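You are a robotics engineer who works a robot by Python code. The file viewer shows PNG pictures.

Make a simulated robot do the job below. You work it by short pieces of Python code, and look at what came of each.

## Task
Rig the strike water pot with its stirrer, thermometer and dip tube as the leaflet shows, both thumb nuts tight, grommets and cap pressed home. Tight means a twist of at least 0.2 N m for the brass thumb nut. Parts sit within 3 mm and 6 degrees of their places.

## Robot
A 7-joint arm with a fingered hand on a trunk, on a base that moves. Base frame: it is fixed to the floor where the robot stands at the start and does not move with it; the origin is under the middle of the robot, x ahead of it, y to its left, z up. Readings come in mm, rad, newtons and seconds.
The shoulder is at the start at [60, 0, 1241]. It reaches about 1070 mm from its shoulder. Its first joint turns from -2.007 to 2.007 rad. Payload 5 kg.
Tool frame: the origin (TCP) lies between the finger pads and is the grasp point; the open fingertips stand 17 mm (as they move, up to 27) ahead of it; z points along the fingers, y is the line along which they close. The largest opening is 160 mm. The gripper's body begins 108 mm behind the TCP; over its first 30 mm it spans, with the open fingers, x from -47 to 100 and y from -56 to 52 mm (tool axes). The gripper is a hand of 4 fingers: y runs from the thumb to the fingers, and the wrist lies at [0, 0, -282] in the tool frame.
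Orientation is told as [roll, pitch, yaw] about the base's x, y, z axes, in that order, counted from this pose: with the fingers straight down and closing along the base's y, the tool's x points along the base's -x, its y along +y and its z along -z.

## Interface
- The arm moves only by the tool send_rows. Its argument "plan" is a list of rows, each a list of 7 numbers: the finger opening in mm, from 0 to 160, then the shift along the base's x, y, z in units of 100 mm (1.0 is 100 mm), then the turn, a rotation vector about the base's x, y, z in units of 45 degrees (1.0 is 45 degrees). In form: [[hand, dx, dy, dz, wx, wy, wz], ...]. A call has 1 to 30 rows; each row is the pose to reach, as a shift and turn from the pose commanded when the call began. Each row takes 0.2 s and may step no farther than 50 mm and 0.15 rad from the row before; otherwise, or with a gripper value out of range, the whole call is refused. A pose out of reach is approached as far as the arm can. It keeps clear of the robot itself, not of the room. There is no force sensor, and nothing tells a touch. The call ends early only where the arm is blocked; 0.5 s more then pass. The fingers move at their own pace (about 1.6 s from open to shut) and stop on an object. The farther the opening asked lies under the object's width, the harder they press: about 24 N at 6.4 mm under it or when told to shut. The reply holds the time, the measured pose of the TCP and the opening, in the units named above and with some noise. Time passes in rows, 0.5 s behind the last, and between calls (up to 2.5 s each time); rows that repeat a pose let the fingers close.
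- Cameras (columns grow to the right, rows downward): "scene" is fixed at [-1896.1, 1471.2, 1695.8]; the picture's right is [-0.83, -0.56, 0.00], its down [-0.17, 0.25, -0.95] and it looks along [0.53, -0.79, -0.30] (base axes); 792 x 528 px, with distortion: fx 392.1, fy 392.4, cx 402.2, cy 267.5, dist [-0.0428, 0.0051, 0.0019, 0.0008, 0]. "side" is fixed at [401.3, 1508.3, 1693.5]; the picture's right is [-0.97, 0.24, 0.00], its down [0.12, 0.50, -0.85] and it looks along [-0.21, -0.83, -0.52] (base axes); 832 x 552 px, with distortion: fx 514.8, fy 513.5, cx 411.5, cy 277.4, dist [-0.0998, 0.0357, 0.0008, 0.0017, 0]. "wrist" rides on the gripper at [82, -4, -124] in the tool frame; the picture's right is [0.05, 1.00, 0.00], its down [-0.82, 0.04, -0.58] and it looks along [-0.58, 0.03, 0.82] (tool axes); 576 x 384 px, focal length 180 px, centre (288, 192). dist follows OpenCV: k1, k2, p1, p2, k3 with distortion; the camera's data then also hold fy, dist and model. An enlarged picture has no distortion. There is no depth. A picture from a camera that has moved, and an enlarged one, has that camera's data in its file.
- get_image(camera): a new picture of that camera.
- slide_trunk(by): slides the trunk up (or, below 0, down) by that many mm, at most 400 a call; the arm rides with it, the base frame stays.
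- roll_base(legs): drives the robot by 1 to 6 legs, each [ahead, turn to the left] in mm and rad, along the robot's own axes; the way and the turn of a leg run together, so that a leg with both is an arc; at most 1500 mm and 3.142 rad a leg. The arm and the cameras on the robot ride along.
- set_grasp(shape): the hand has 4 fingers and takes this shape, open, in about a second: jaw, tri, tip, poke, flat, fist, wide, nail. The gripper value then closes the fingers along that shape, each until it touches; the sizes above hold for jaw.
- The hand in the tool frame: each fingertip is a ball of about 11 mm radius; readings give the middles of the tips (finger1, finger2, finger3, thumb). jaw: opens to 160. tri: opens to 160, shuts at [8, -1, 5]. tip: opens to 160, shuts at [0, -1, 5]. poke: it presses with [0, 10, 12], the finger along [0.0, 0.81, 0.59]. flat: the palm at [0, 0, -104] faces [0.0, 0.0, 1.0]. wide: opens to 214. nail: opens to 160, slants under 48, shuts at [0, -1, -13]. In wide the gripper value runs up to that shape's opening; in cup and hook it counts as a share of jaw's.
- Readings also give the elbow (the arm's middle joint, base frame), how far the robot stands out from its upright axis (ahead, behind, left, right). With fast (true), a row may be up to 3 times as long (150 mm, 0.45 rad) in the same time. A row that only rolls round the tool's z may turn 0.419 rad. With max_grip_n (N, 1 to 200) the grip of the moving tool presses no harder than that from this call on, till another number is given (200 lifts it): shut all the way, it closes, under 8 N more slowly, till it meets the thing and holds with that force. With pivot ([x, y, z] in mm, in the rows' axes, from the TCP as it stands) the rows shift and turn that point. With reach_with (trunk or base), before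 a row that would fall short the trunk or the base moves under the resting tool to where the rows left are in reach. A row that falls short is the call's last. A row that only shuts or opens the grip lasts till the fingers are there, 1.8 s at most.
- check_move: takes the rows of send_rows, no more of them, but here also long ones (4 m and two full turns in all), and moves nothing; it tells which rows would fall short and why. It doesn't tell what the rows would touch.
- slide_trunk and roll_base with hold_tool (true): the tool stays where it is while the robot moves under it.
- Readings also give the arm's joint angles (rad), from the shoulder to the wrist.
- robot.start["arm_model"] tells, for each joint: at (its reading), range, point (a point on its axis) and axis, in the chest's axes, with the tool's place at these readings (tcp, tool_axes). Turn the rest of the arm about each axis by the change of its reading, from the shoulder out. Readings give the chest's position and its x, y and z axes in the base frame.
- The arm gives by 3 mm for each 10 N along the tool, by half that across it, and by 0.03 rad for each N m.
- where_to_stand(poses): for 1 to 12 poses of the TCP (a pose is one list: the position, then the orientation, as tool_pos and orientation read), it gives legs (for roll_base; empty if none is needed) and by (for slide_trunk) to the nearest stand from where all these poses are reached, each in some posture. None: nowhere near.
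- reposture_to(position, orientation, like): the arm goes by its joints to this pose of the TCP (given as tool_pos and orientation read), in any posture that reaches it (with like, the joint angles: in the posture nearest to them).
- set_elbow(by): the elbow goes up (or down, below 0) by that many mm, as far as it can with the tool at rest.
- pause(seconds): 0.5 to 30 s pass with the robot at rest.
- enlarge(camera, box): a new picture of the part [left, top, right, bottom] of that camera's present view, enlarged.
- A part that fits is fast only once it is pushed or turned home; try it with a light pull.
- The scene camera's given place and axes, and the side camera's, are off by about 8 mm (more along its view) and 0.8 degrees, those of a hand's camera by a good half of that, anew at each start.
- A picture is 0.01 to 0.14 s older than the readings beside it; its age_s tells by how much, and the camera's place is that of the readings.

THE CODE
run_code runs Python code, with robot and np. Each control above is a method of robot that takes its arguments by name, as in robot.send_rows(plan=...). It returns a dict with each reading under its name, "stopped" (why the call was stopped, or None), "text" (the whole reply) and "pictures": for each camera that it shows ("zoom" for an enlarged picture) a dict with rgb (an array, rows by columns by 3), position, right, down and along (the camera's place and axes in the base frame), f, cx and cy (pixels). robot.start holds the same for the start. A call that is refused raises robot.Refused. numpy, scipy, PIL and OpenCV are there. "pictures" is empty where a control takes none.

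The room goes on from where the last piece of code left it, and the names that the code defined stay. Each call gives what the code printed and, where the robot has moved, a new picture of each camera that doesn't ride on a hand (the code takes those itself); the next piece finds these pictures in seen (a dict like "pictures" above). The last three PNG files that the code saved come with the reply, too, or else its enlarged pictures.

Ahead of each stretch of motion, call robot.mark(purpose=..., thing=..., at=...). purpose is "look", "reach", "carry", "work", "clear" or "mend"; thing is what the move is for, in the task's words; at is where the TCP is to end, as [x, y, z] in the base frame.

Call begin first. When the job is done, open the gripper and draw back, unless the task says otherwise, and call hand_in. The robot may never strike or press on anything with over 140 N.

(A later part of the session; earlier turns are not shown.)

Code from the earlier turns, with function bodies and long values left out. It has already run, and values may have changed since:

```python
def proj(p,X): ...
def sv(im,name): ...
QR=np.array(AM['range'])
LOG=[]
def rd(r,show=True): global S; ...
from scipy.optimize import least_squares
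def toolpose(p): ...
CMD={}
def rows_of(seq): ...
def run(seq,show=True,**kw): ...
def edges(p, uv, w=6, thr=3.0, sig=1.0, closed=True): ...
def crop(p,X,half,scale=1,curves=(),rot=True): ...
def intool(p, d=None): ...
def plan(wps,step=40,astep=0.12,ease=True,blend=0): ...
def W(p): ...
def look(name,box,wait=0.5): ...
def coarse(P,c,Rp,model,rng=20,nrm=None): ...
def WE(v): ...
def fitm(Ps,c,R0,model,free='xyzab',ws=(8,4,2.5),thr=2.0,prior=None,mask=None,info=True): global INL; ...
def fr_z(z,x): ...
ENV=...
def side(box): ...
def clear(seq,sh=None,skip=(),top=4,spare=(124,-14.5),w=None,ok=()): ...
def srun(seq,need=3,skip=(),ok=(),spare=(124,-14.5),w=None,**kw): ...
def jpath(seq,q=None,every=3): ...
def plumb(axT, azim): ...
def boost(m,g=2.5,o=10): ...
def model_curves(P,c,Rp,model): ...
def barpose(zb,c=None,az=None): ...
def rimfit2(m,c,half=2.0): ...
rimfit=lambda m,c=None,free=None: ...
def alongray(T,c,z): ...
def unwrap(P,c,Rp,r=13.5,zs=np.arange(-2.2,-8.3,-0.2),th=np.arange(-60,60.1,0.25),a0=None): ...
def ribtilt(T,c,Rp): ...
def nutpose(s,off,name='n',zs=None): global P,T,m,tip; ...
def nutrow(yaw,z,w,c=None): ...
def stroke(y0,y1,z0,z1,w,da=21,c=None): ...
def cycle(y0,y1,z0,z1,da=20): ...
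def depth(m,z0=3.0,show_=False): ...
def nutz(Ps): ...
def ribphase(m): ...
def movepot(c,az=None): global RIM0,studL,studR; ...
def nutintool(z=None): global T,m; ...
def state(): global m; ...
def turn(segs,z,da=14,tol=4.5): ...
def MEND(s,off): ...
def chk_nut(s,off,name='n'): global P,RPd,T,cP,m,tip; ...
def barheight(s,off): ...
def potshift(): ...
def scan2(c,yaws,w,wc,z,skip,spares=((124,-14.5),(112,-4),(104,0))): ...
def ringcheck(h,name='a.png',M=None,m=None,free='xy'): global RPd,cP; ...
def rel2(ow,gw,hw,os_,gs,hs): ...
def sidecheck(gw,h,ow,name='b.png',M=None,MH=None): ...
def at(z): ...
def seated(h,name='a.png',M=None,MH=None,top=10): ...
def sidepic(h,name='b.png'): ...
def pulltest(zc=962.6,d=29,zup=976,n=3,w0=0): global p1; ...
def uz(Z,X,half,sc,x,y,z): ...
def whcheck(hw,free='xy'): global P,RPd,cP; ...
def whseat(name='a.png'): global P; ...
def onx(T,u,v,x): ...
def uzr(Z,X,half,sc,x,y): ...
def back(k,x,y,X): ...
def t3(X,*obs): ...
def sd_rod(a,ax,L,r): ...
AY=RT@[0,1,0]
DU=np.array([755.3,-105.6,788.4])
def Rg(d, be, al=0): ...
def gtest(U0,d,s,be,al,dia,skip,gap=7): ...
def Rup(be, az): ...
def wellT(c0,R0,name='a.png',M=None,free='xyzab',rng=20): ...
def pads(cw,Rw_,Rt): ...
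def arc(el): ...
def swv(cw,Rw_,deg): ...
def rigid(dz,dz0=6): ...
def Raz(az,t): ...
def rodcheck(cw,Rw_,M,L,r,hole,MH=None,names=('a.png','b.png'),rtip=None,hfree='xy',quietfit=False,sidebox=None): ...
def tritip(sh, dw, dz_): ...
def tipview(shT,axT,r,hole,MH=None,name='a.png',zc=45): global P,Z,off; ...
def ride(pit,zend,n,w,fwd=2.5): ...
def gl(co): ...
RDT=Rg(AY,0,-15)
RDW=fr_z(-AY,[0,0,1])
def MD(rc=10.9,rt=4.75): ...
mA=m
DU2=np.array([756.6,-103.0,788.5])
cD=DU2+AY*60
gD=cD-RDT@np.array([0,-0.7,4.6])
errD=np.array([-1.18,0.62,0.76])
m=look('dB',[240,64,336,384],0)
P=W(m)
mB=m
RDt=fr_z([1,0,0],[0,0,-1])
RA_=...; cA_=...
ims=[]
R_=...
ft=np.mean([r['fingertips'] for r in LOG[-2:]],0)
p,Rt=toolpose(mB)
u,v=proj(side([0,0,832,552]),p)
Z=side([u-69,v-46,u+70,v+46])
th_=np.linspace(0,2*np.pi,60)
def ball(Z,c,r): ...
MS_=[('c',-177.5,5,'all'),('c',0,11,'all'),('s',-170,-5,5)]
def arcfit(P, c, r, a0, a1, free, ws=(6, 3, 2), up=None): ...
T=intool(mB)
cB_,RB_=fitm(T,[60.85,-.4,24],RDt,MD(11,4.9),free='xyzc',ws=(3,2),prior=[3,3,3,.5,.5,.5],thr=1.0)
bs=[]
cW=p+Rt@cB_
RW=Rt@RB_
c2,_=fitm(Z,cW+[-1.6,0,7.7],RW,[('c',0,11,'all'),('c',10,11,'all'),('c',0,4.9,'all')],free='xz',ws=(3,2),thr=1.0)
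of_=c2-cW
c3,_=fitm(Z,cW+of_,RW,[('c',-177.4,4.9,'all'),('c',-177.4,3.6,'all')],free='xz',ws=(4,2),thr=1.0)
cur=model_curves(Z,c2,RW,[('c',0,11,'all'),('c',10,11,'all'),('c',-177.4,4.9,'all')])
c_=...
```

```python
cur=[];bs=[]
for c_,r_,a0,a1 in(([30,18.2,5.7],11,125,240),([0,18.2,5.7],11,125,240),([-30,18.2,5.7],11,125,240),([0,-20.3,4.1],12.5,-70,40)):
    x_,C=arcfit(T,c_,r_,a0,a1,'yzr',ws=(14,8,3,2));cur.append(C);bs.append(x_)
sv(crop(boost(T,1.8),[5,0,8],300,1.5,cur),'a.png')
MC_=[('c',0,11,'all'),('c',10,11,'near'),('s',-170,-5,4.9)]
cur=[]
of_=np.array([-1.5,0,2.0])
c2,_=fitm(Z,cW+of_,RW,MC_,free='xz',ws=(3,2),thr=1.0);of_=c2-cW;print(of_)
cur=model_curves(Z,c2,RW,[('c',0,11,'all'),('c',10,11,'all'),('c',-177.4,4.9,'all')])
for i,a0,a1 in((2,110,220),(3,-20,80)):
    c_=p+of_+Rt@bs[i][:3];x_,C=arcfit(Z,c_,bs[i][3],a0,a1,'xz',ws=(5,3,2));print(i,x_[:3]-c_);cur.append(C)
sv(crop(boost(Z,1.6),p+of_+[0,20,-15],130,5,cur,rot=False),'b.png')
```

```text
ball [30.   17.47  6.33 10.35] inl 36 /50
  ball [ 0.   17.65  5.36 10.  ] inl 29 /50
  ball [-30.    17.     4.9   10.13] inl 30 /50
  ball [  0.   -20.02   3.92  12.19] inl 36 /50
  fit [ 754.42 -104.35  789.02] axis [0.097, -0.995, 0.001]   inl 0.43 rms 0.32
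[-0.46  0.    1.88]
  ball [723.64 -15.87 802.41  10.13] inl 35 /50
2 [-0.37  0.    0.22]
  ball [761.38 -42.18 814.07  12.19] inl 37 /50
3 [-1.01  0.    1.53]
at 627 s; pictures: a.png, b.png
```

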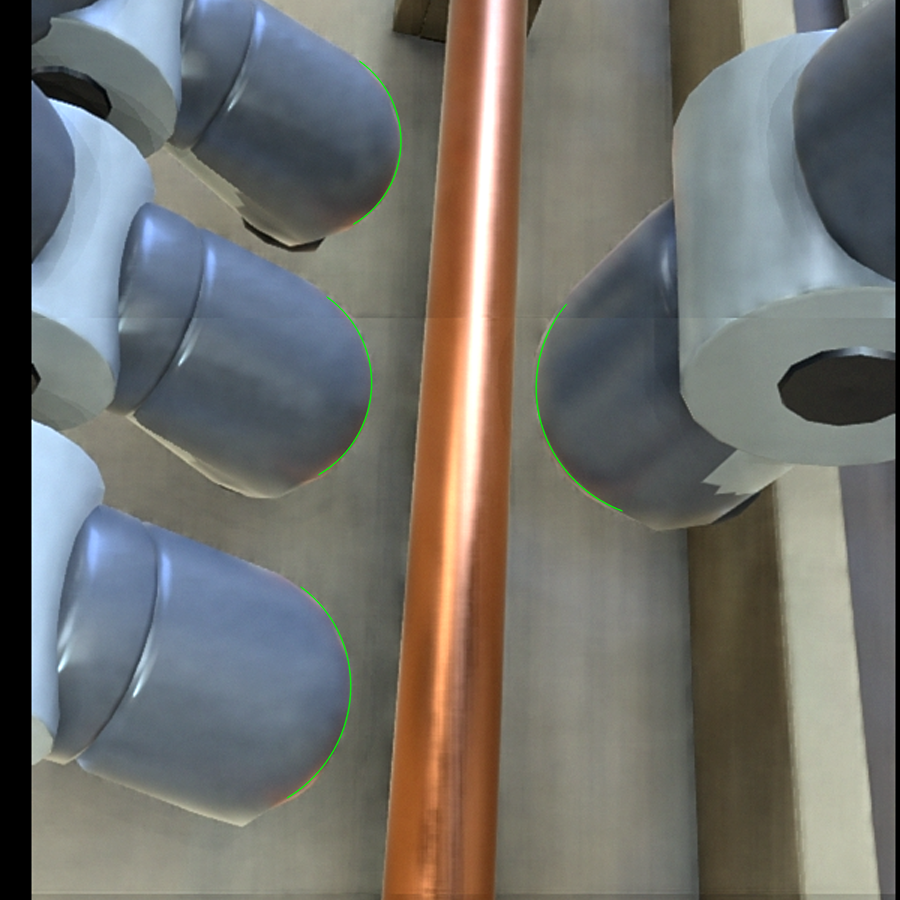

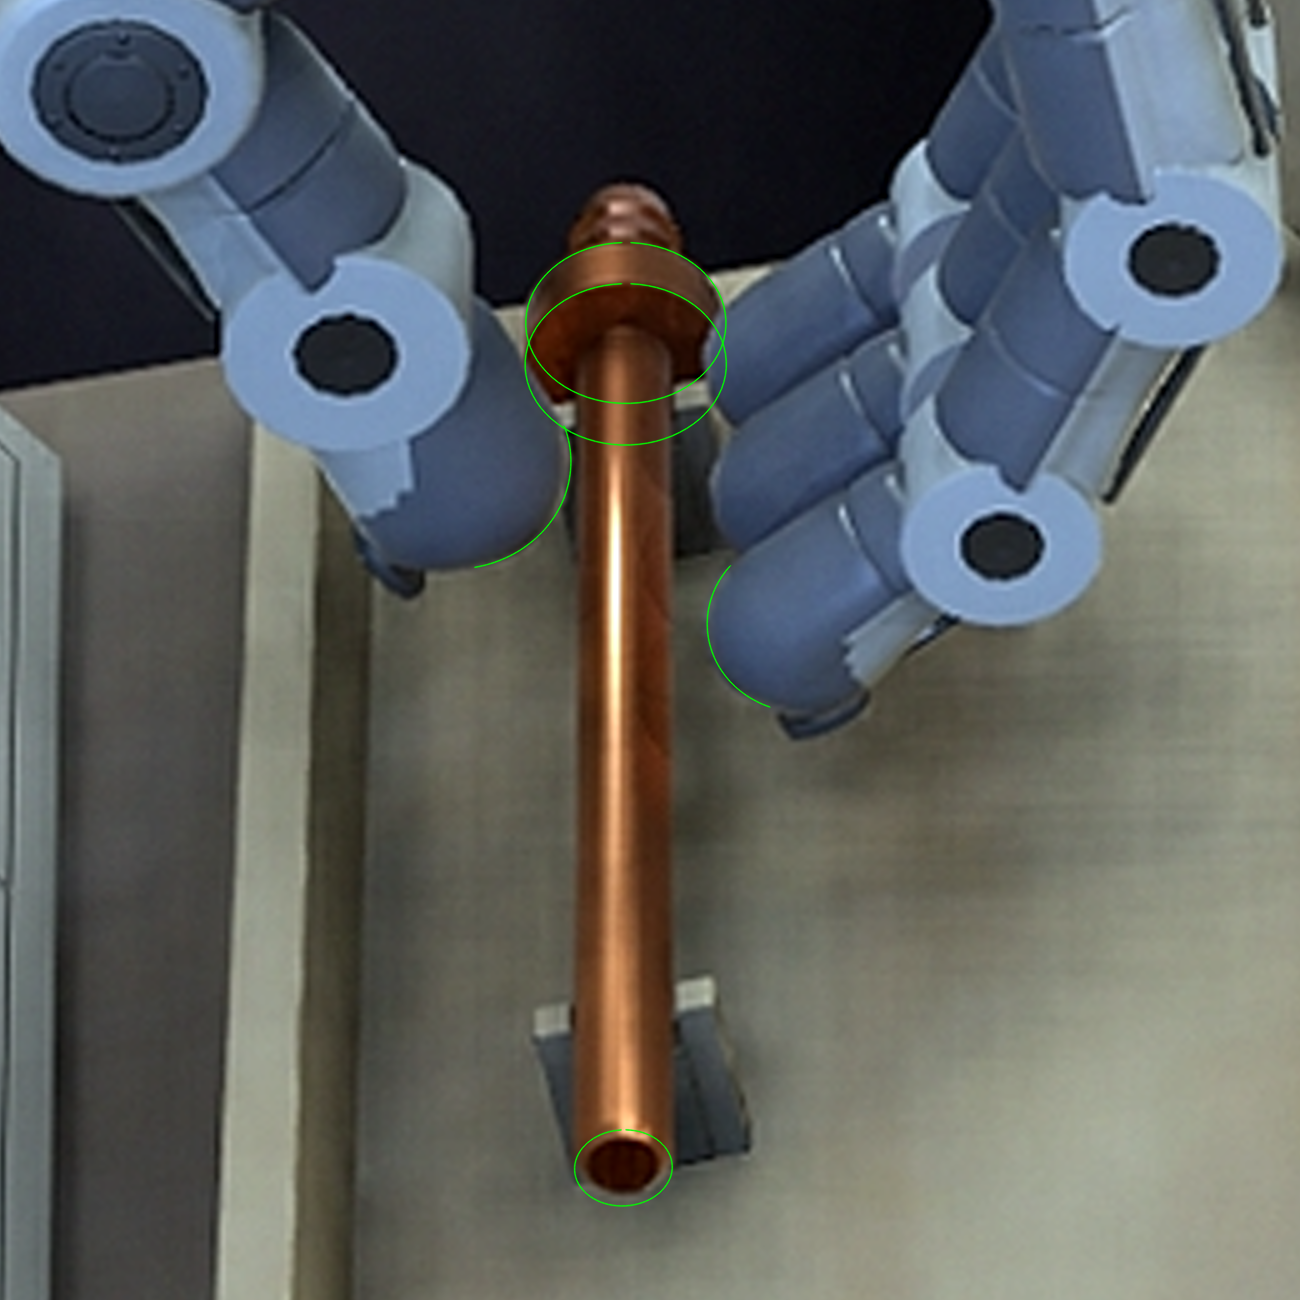

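```python
pS=CMD['p'].copy();dz=RDT[:,2]
run([(pS+dz*d,RDT,15.) for d in (4,9,13.5,17,19.1)])
print(S['fingertips'])
m=look('dC',[240,64,336,384],0);T=intool(m)
cC_,RC_=fitm(T,coarse(T,[61,-.4,4.5],RDt,MD(11,4.9),30)*[1,1,0]+[0,0,4.5],RDt,MD(11,4.9),free='xyzc',ws=(8,4,2),prior=[3,3,3,.5,.5,.5],thr=1.0)
sv(crop(boost(T,1.5),[20,0,5],500,1,model_curves(T,cC_,RC_,MD(11,4.9))),'a.png')
p,Rt=toolpose(m);Z=side([u-69,v-46,u+70,v+46]);cW=p+Rt@cC_;RW=Rt@RC_
c2,_=fitm(Z,c2,RW,MC_,free='xz',ws=(3,2),thr=1.0);of_=c2-cW;print(of_)
cur=model_curves(Z,c2,RW,[('c',0,11,'all')])
for i,a0,a1 in((2,110,220),(3,-20,80)):
    c_=p+of_+Rt@bs[i][:3];x_,C=arcfit(Z,c_,bs[i][3],a0,a1,'xz',ws=(5,3,2));print(i,x_[:3]-c_);cur.append(C)
sv(crop(boost(Z,1.6),p+of_+[0,20,-5],130,4,cur,rot=False),'b.png')
```

```text
t 628.2 pos [747.9, -44.0, 794.1] ori [-0.258, 0.001, 1.67] w 14.8 q [0.463, 1.0, -0.349, 1.431, 0.546, 0.723, 1.927]  
 cam-tool [746.82 -42.25 792.81] err [-2.81  1.89 -0.06] rot err mrad [-0.65  4.23 -1.73]
[[30.5, 18.1, 5.5], [0.2, 18.3, 5.7], [-29.8, 18.5, 6.5], [0.8, -20.3, 4.1]]
  fit [60.89 -0.26  5.01] axis [1.0, 0.001, 0.0] xaxis [0.0, 0.0, -1.0] inl 0.70 rms 0.35
  fit [ 754.52 -104.35  789.05] axis [0.098, -0.995, -0.0]   inl 0.59 rms 0.31
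[ 0.14 -1.66  1.  ]
  ball [729.12 -15.57 784.65  10.13] inl 34 /50
2 [ 0.27  0.   -0.09]
  ball [767.01 -41.89 797.26  12.19] inl 38 /50
3 [-0.21  0.    2.15]
at 628 s; pictures: scene, side, a.png, b.png
```

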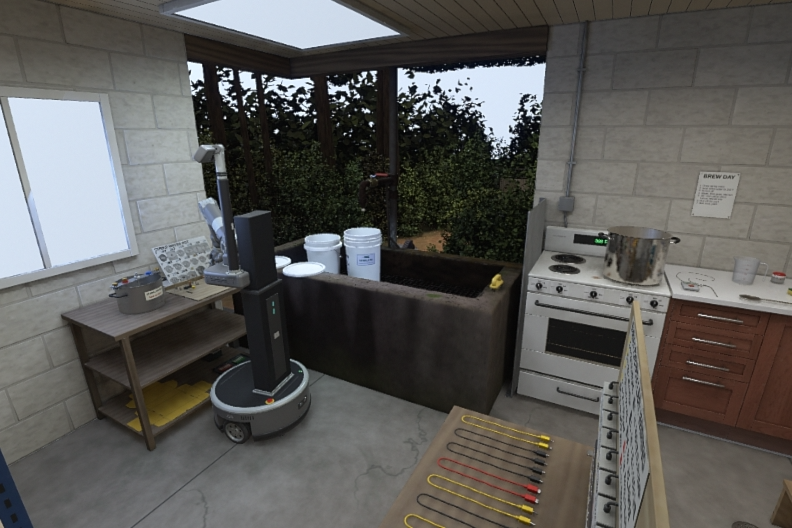

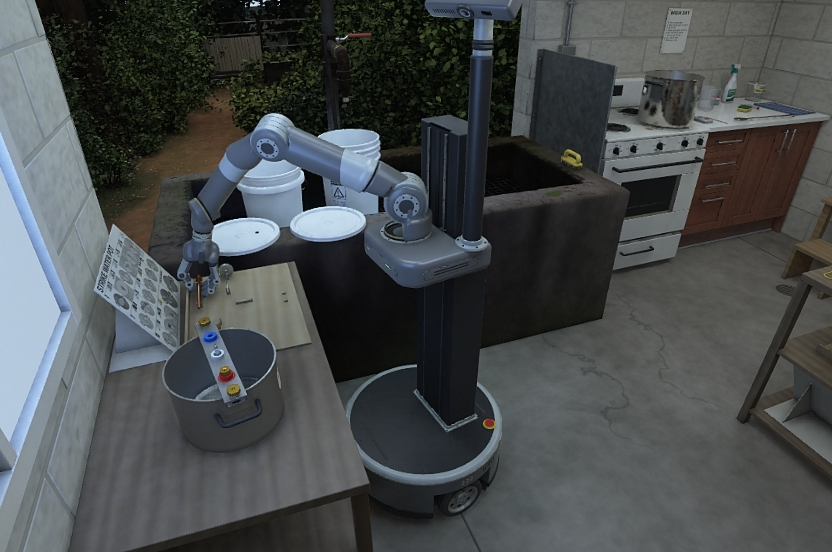

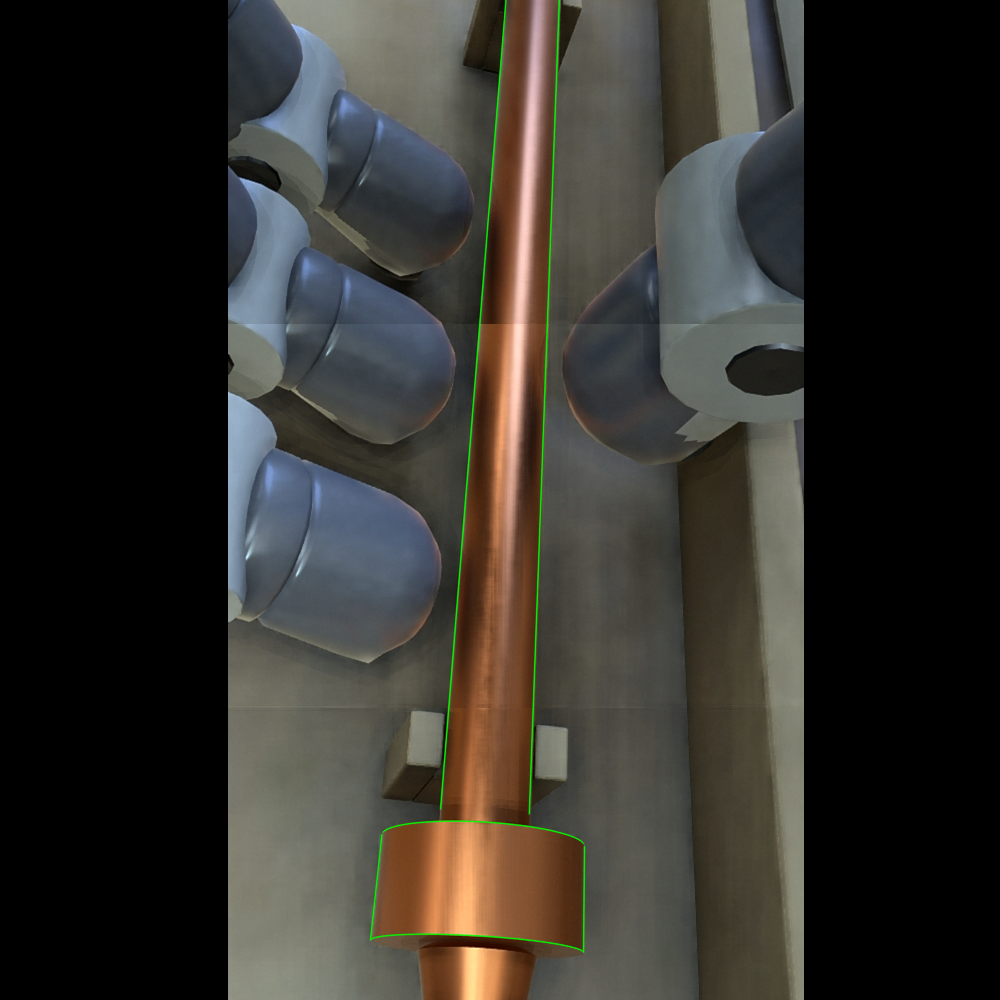

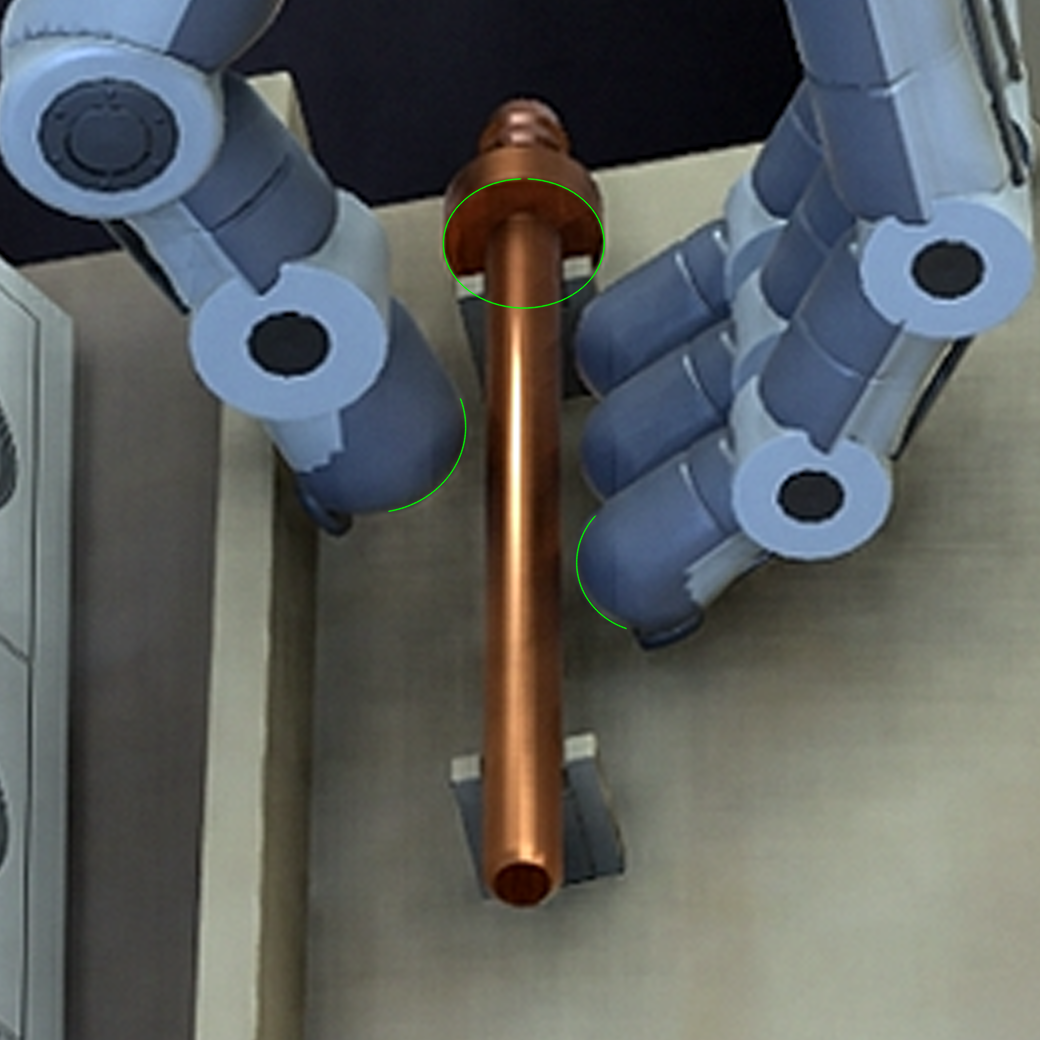

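```python
pG=CMD['p']+dz*0.8
run([(pG,RDT,15.),(pG,RDT,15.),(pG,RDT,0.)],max_grip_n=16)
print(S['fingertips'])
def dipT(c0_,R0t,name='a.png',free='xyzbc',ws=(8,4,2)):
    m=look('d',[240,96,336,384],0);T=intool(m)
    c_,R_=fitm(T,c0_,R0t,MD(11,4.9),free=free,ws=ws,prior=[3,3,3,.5,.5,.5],thr=1.0)
    sv(crop(boost(T,1.5),[20,0,5],500,1,model_curves(T,c_,R_,MD(11,4.9)+[('c',-177.4,4.9,'all')])),name);return m,c_,R_
m,cC_,RC_=dipT(cC_,RC_,free='xyzc')
```

```text
t 629.7 pos [748.7, -42.9, 793.1] ori [-0.258, 0.001, 1.672] w 6.2 q [0.461, 1.004, -0.349, 1.428, 0.546, 0.723, 1.93]  
 cam-tool [748.66 -43.69 792.99] err [-1.17  0.42  0.89] rot err mrad [-1.12  3.34 -0.96]
[[30.0, 13.8, 5.2], [-0.5, 13.6, 5.9], [-30.6, 14.3, 6.1], [-0.5, -14.4, 3.4]]
  fit [60.48  0.25  4.05] axis [1.0, 0.002, 0.0] xaxis [0.0, 0.0, -1.0] inl 0.47 rms 0.27
at 630 s; pictures: scene, side, a.png
```

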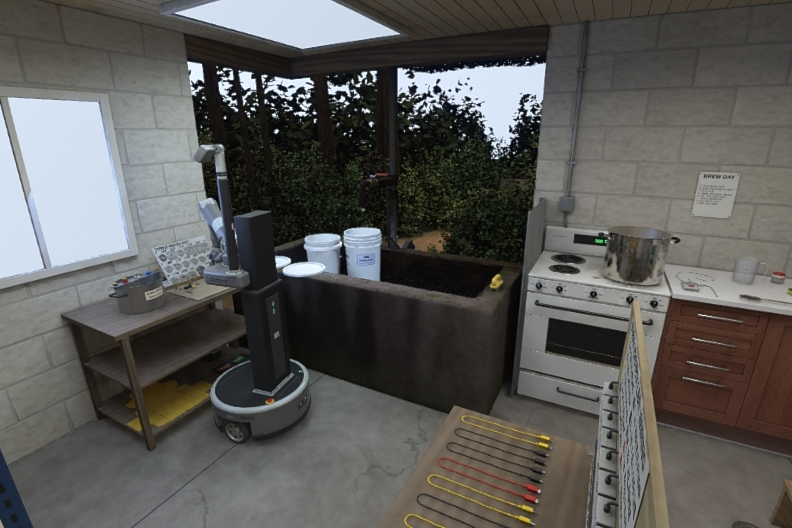

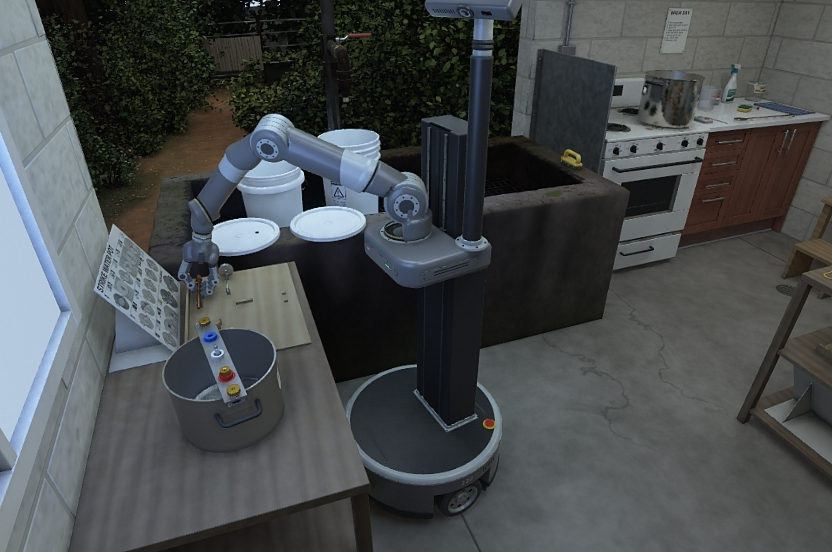

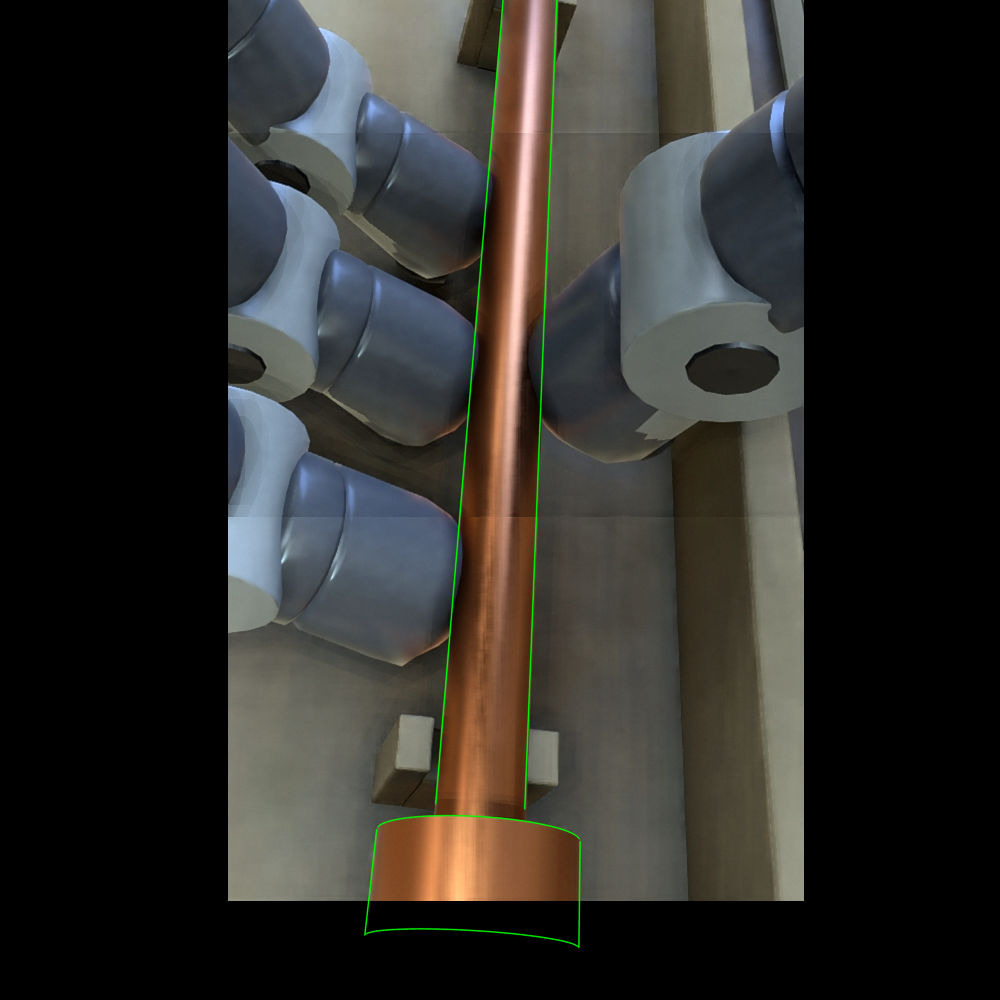

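```python
robot.mark(purpose='carry',thing='dip tube',at=[636,464,1095])
pG=CMD['p'].copy()
run([(pG+[-min(0.8,0.4*h_),0,h_],RDT,0.) for h_ in (1.2,2.8,5,8,12,18,26,34,40)])
print(S['fingertips'])
def dipT(c0_,R0t,name='a.png',free='xyzbc',ws=(8,4,2)):
    m=look('d',[240,64,336,384],0);T=intool(m)
    c_,R_=fitm(T,c0_,R0t,MD(11,4.9),free=free,ws=ws,prior=[3,3,3,.5,.5,.5],thr=1.0)
    cur=model_curves(T,c_,R_,MD(11,4.9)+[('c',-177.4,4.9,'all')])
    sv(np.hstack([crop(boost(T,1.5),[20,0,5],500,1,cur),crop(boost(T,1.5),c_-177.4*R_[:,2],125,4,cur)]),name);return m,c_,R_
m,cC_,RC_=dipT(cC_,RC_,free='xyzc')
```

```text
t 631.9 pos [747.5, -44.5, 831.4] ori [-0.258, 0.001, 1.672] w 6.3 q [0.44, 0.939, -0.384, 1.447, 0.506, 0.784, 1.937]  
 cam-tool [748.38 -43.57 830.92] err [-0.66  0.55 -1.18] rot err mrad [-1.98  3.01  0.52]
[[30.0, 13.8, 5.2], [-0.5, 13.6, 5.9], [-30.6, 14.3, 6.1], [0.2, -14.1, 2.5]]
  fit [60.58  0.23  3.53] axis [1.0, 0.002, 0.0] xaxis [0.0, 0.0, -1.0] inl 0.58 rms 0.29
at 632 s; pictures: scene, side, a.png
```

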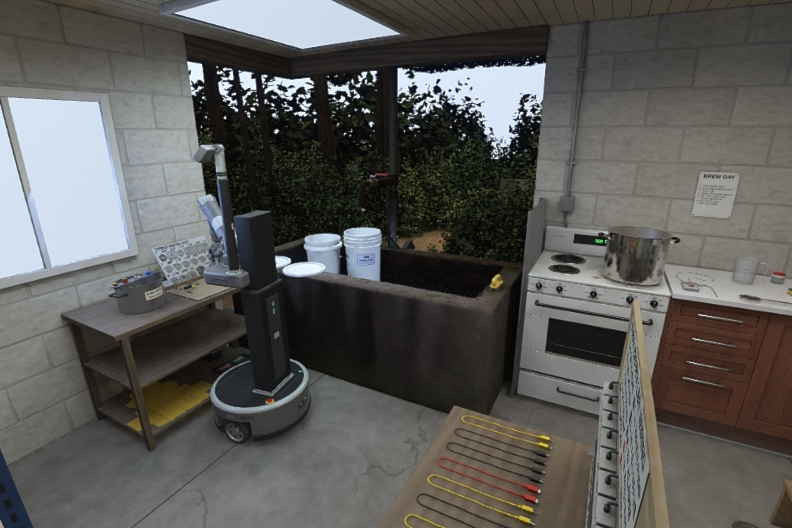

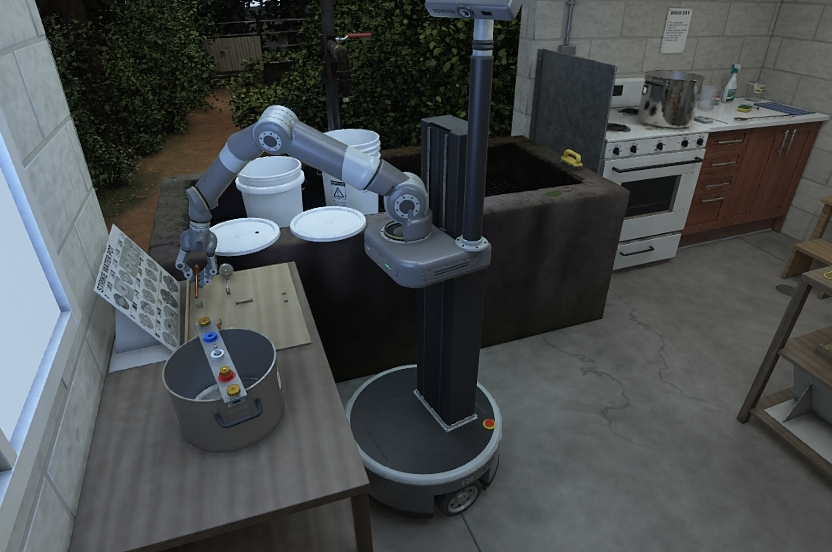

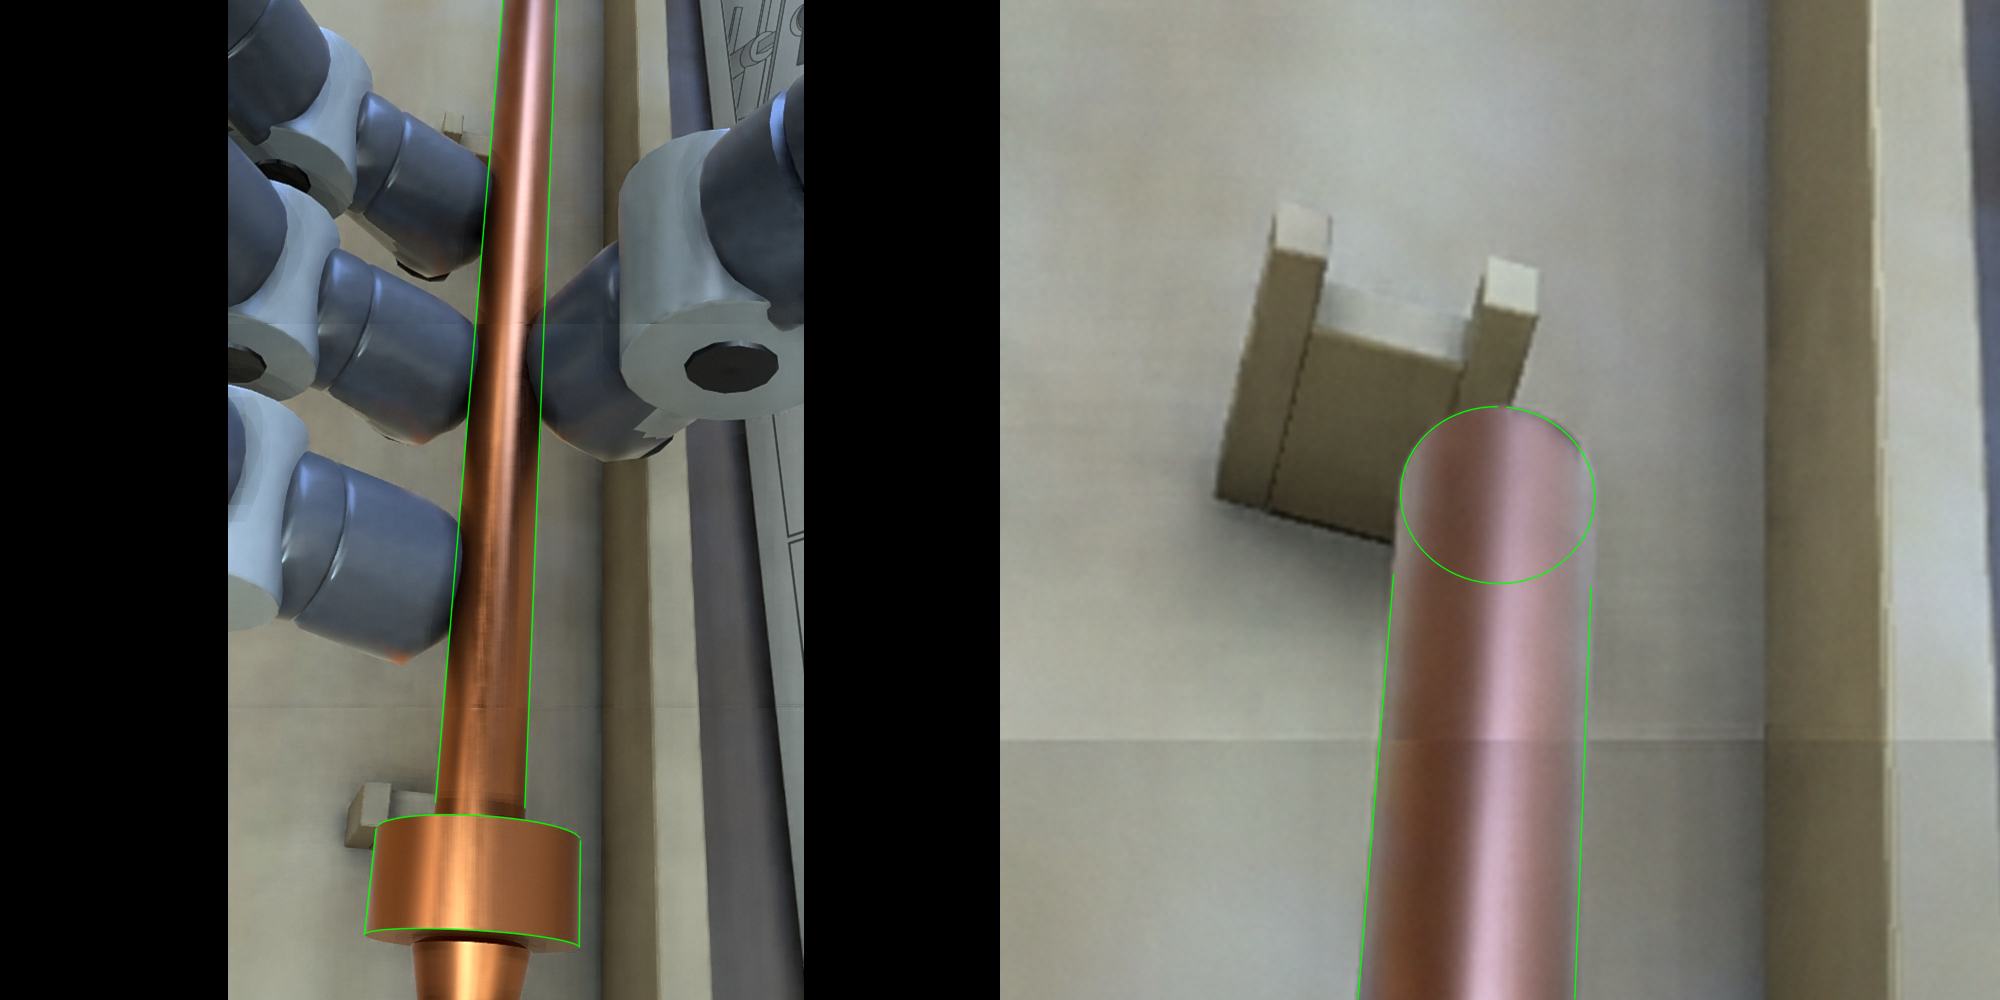

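```python
for k in('dip','dipc','barb'): ENV.pop(k,None)
axT=RC_[:,2].copy();shT=cC_-177.4*axT
def rodclear(seq,cT,aT,s0,s1,r,skip=()):
    X0=cT+np.linspace(s0,s1,40)[:,None]*aT;best={}
    for i,(p,R,w) in enumerate(seq):
        X=p+X0@R.T
        for k,f in ENV.items():
            if k in skip: continue
            d=f(X).min()-r
            if k not in best or d<best[k][0]: best[k]=(d,i)
    print('  part:',', '.join('%s %.1f@%d'%(k,d,i) for k,(d,i) in sorted(best.items(),key=lambda t:t[1][0])[:4]));return min(d for d,i in best.values())
hb=np.array([637.,461.5,955.4])
for az_ in (100,110,120):
    R_=plumb(axT,az_)
    for z_ in (1003,1000):
        pe=hb-R_@shT;pe[2]=z_;print(az_,z_,end='');clear([(pe,R_,6.)],sh='jaw')
RB1=plumb(axT,112);pH=hb+[0,0,22]-RB1@shT
wp=[([730,-25,885],Rg(AY,4,-8),0.),([700,50,960],Raz(-25,6),0.),([665,200,1040],Raz(35,10),0.),([640,350,1090],Raz(85,32),0.),([636,440,1108],Raz(106,68),0.),(pH,RB1,0.)]
s2=plan(wp,step=40,astep=0.125,blend=35);print(len(s2));clear(s2,top=4,w=6.);rodclear(s2,cC_,axT,-177.4,36,8);jp=jpath(s2)
```

```text
100 1003  clear: f3-gblueS 6.5@0, f3-bar 17.0@0, f3-nutSR 17.6@0, f3-studR 27.8@0
100 1000  clear: f3-gblueS 3.5@0, f3-bar 14.0@0, f3-nutSR 16.5@0, f3-studR 26.9@0
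110 1003  clear: f3-gblueS 6.5@0, f3-bar 17.0@0, f3-nutSR 26.1@0, th-gblueS 35.5@0
110 1000  clear: f3-gblueS 3.5@0, f3-bar 14.0@0, f3-nutSR 25.3@0, f3-pot 27.2@0
120 1003  clear: f3-gblueS 6.5@0, f3-bar 17.0@0, th-gblueS 35.5@0, f2-gblueS 36.5@0
120 1000  clear: f3-gblueS 3.5@0, f3-bar 14.0@0, f3-pot 27.1@0, th-gblueS 32.5@0
37
  clear: 
  part: gblueS 13.9@36, nutSR 20.7@33, studR 24.4@33, bar 24.4@36
[[ 0.42  0.92 -0.41  1.43  0.45  0.87  1.95]
 [ 0.37  0.84 -0.43  1.42  0.24  1.07  1.82]
 [ 0.33  0.75 -0.39  1.49  0.11  1.04  1.6 ]
 [ 0.29  0.65 -0.34  1.56 -0.01  1.02  1.38]
 [ 0.28  0.54 -0.25  1.66 -0.07  0.99  1.12]
 [ 0.3   0.44 -0.15  1.72 -0.1   0.99  0.84]
 [ 0.31  0.37 -0.04  1.75 -0.12  1.04  0.55]
 [ 0.41  0.33  0.1   1.78  0.03  1.06  0.15]
 [ 0.49  0.34  0.22  1.77  0.15  1.15 -0.25]
 [ 0.57  0.42  0.34  1.71  0.24  1.3  -0.61]
 [ 0.65  0.6   0.46  1.61  0.32  1.51 -0.91]
 [ 0.69  0.85  0.57  1.48  0.31  1.72 -1.12]
 [ 0.69  1.06  0.65  1.38  0.28  1.88 -1.23]]
at 632 s; pictures: none, as the robot has not moved
```

```python
print(np.round(QR,2).tolist())
pe=pH.copy();pe[2]=1001
r=robot.check_move(plan=rows_of(s2[1::2]+[s2[-1],(pe,RB1,0.)]));print(r['text'][:300])
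if 'every row is in reach' in r['text']:
    run(s2);print(S['fingertips'])
    m,cC_,RC_=dipT(cC_,RC_,'b.png',free='xyzc')
    m,h,sh=tipview(shT,axT,4.9,hb)
```

```text
[[-1.95, 1.95], [-0.31, 2.71], [-2.57, 2.57], [0.03, 2.57], [-2.86, 2.86], [-2.86, 2.86], [-3.0, 3.0]]
would fall short: row 17, 18, 19, 20 (row 17: joint 6, 7 at its end (1 is at the shoulder); short by 7.0 mm and 1.763 rad; another posture of the arm reaches the last pose; with reach_with the robot looks for a place from which the rows are in reach)
fingertips at the last pose, as now bent (base fr
at 632 s; pictures: scene, side
```

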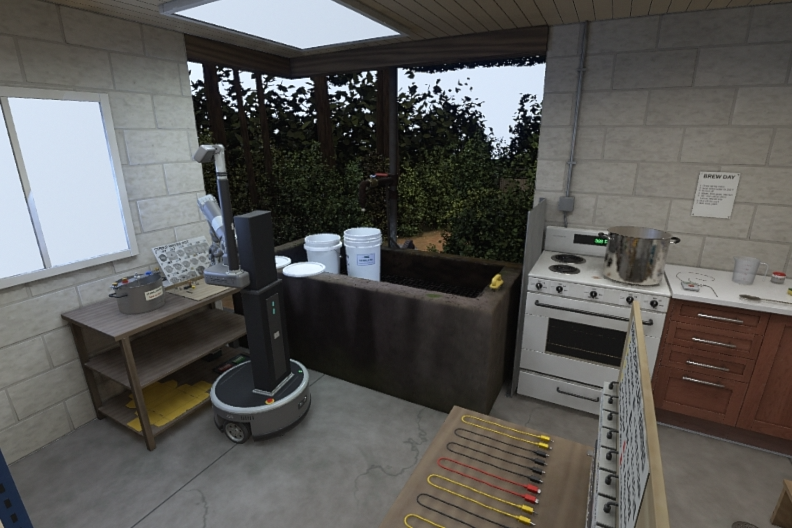

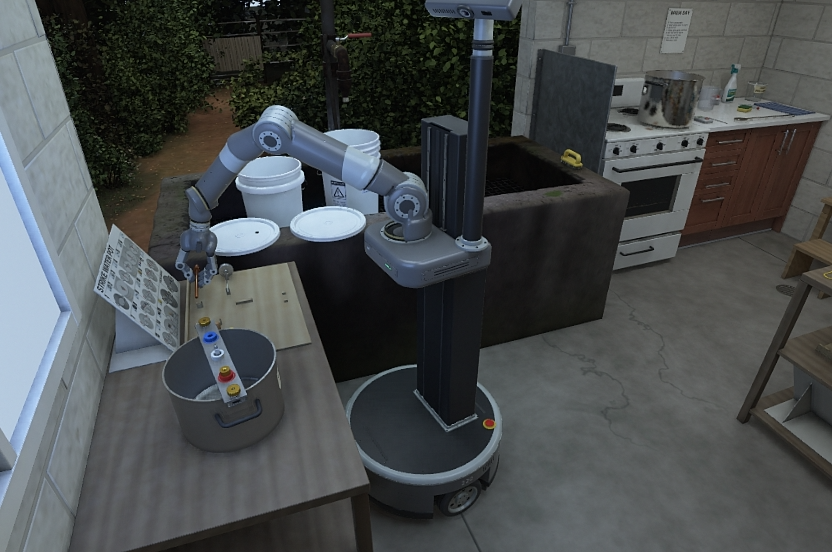

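```python
def rows_unw(seq):
    rows=np.array(rows_of(seq),float);prev=np.zeros(3)
    for r_ in rows:
        v=r_[4:]*np.pi/4;a=np.linalg.norm(v)
        if a>1e-6:
            alt=v*(1-2*np.pi/a)
            if np.linalg.norm(alt-prev)<np.linalg.norm(v-prev): v=alt
        r_[4:]=v*4/np.pi;prev=v
    return rows.tolist()
def reach(seq):
    k=int(np.ceil(len(seq)/28));t=robot.check_move(plan=rows_unw(seq[::-k][::-1]))['text'];print(t[:260]);return 'every row is in reach' in t
if reach(s2+[(pe,RB1,0.)]):
    run(s2);print(S['fingertips'])
    m,cC_,RC_=dipT(cC_,RC_,'b.png',free='xyzc')
    m,h,sh=tipview(shT,axT,4.9,hb)
```

```text
every row is in reach
fingertips at the last pose, as now bent (base frame): [[648.0, 468.0, 1031.0], [648.0, 468.0, 1001.0], [648.0, 468.0, 971.0], [624.0, 455.0, 1001.0]]
t 640.2 pos [637.8, 456.8, 1095.0] ori [2.626, 1.572, 1.433] w 6.9 q [0.702, 1.061, 0.66, 1.389, 0.278, 1.864, -1.225]  
 cam-tool [ 637.73  457.9  1093.48] err [-0.48 -0.28 -0.74] rot err mrad [-2.69 -0.3  -6.62]
[[30.3, 12.9, 6.1], [0.3, 12.9, 5.0], [-30.2, 13.0, 5.6], [-0.1, -15.5, 4.8]]
  fit [60.63 -0.44  3.36] axis [1.0, 0.002, 0.0] xaxis [0.0, 0.0, -1.0] inl 0.67 rms 0.26
  fit [637.01 462.09 955.4 ] axis [0.0, 0.0, 1.0]   inl 0.58 rms 0.43
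  shoulder-hole [-0.44 -1.18 21.25] axis [-0.0003, 0.0027, 1.0]
  fit [637.46 463.83 955.4 ] axis [0.0, 0.0, 1.0]   inl 0.84 rms 0.18
at 640 s; pictures: scene, side, b.png, a.png
```

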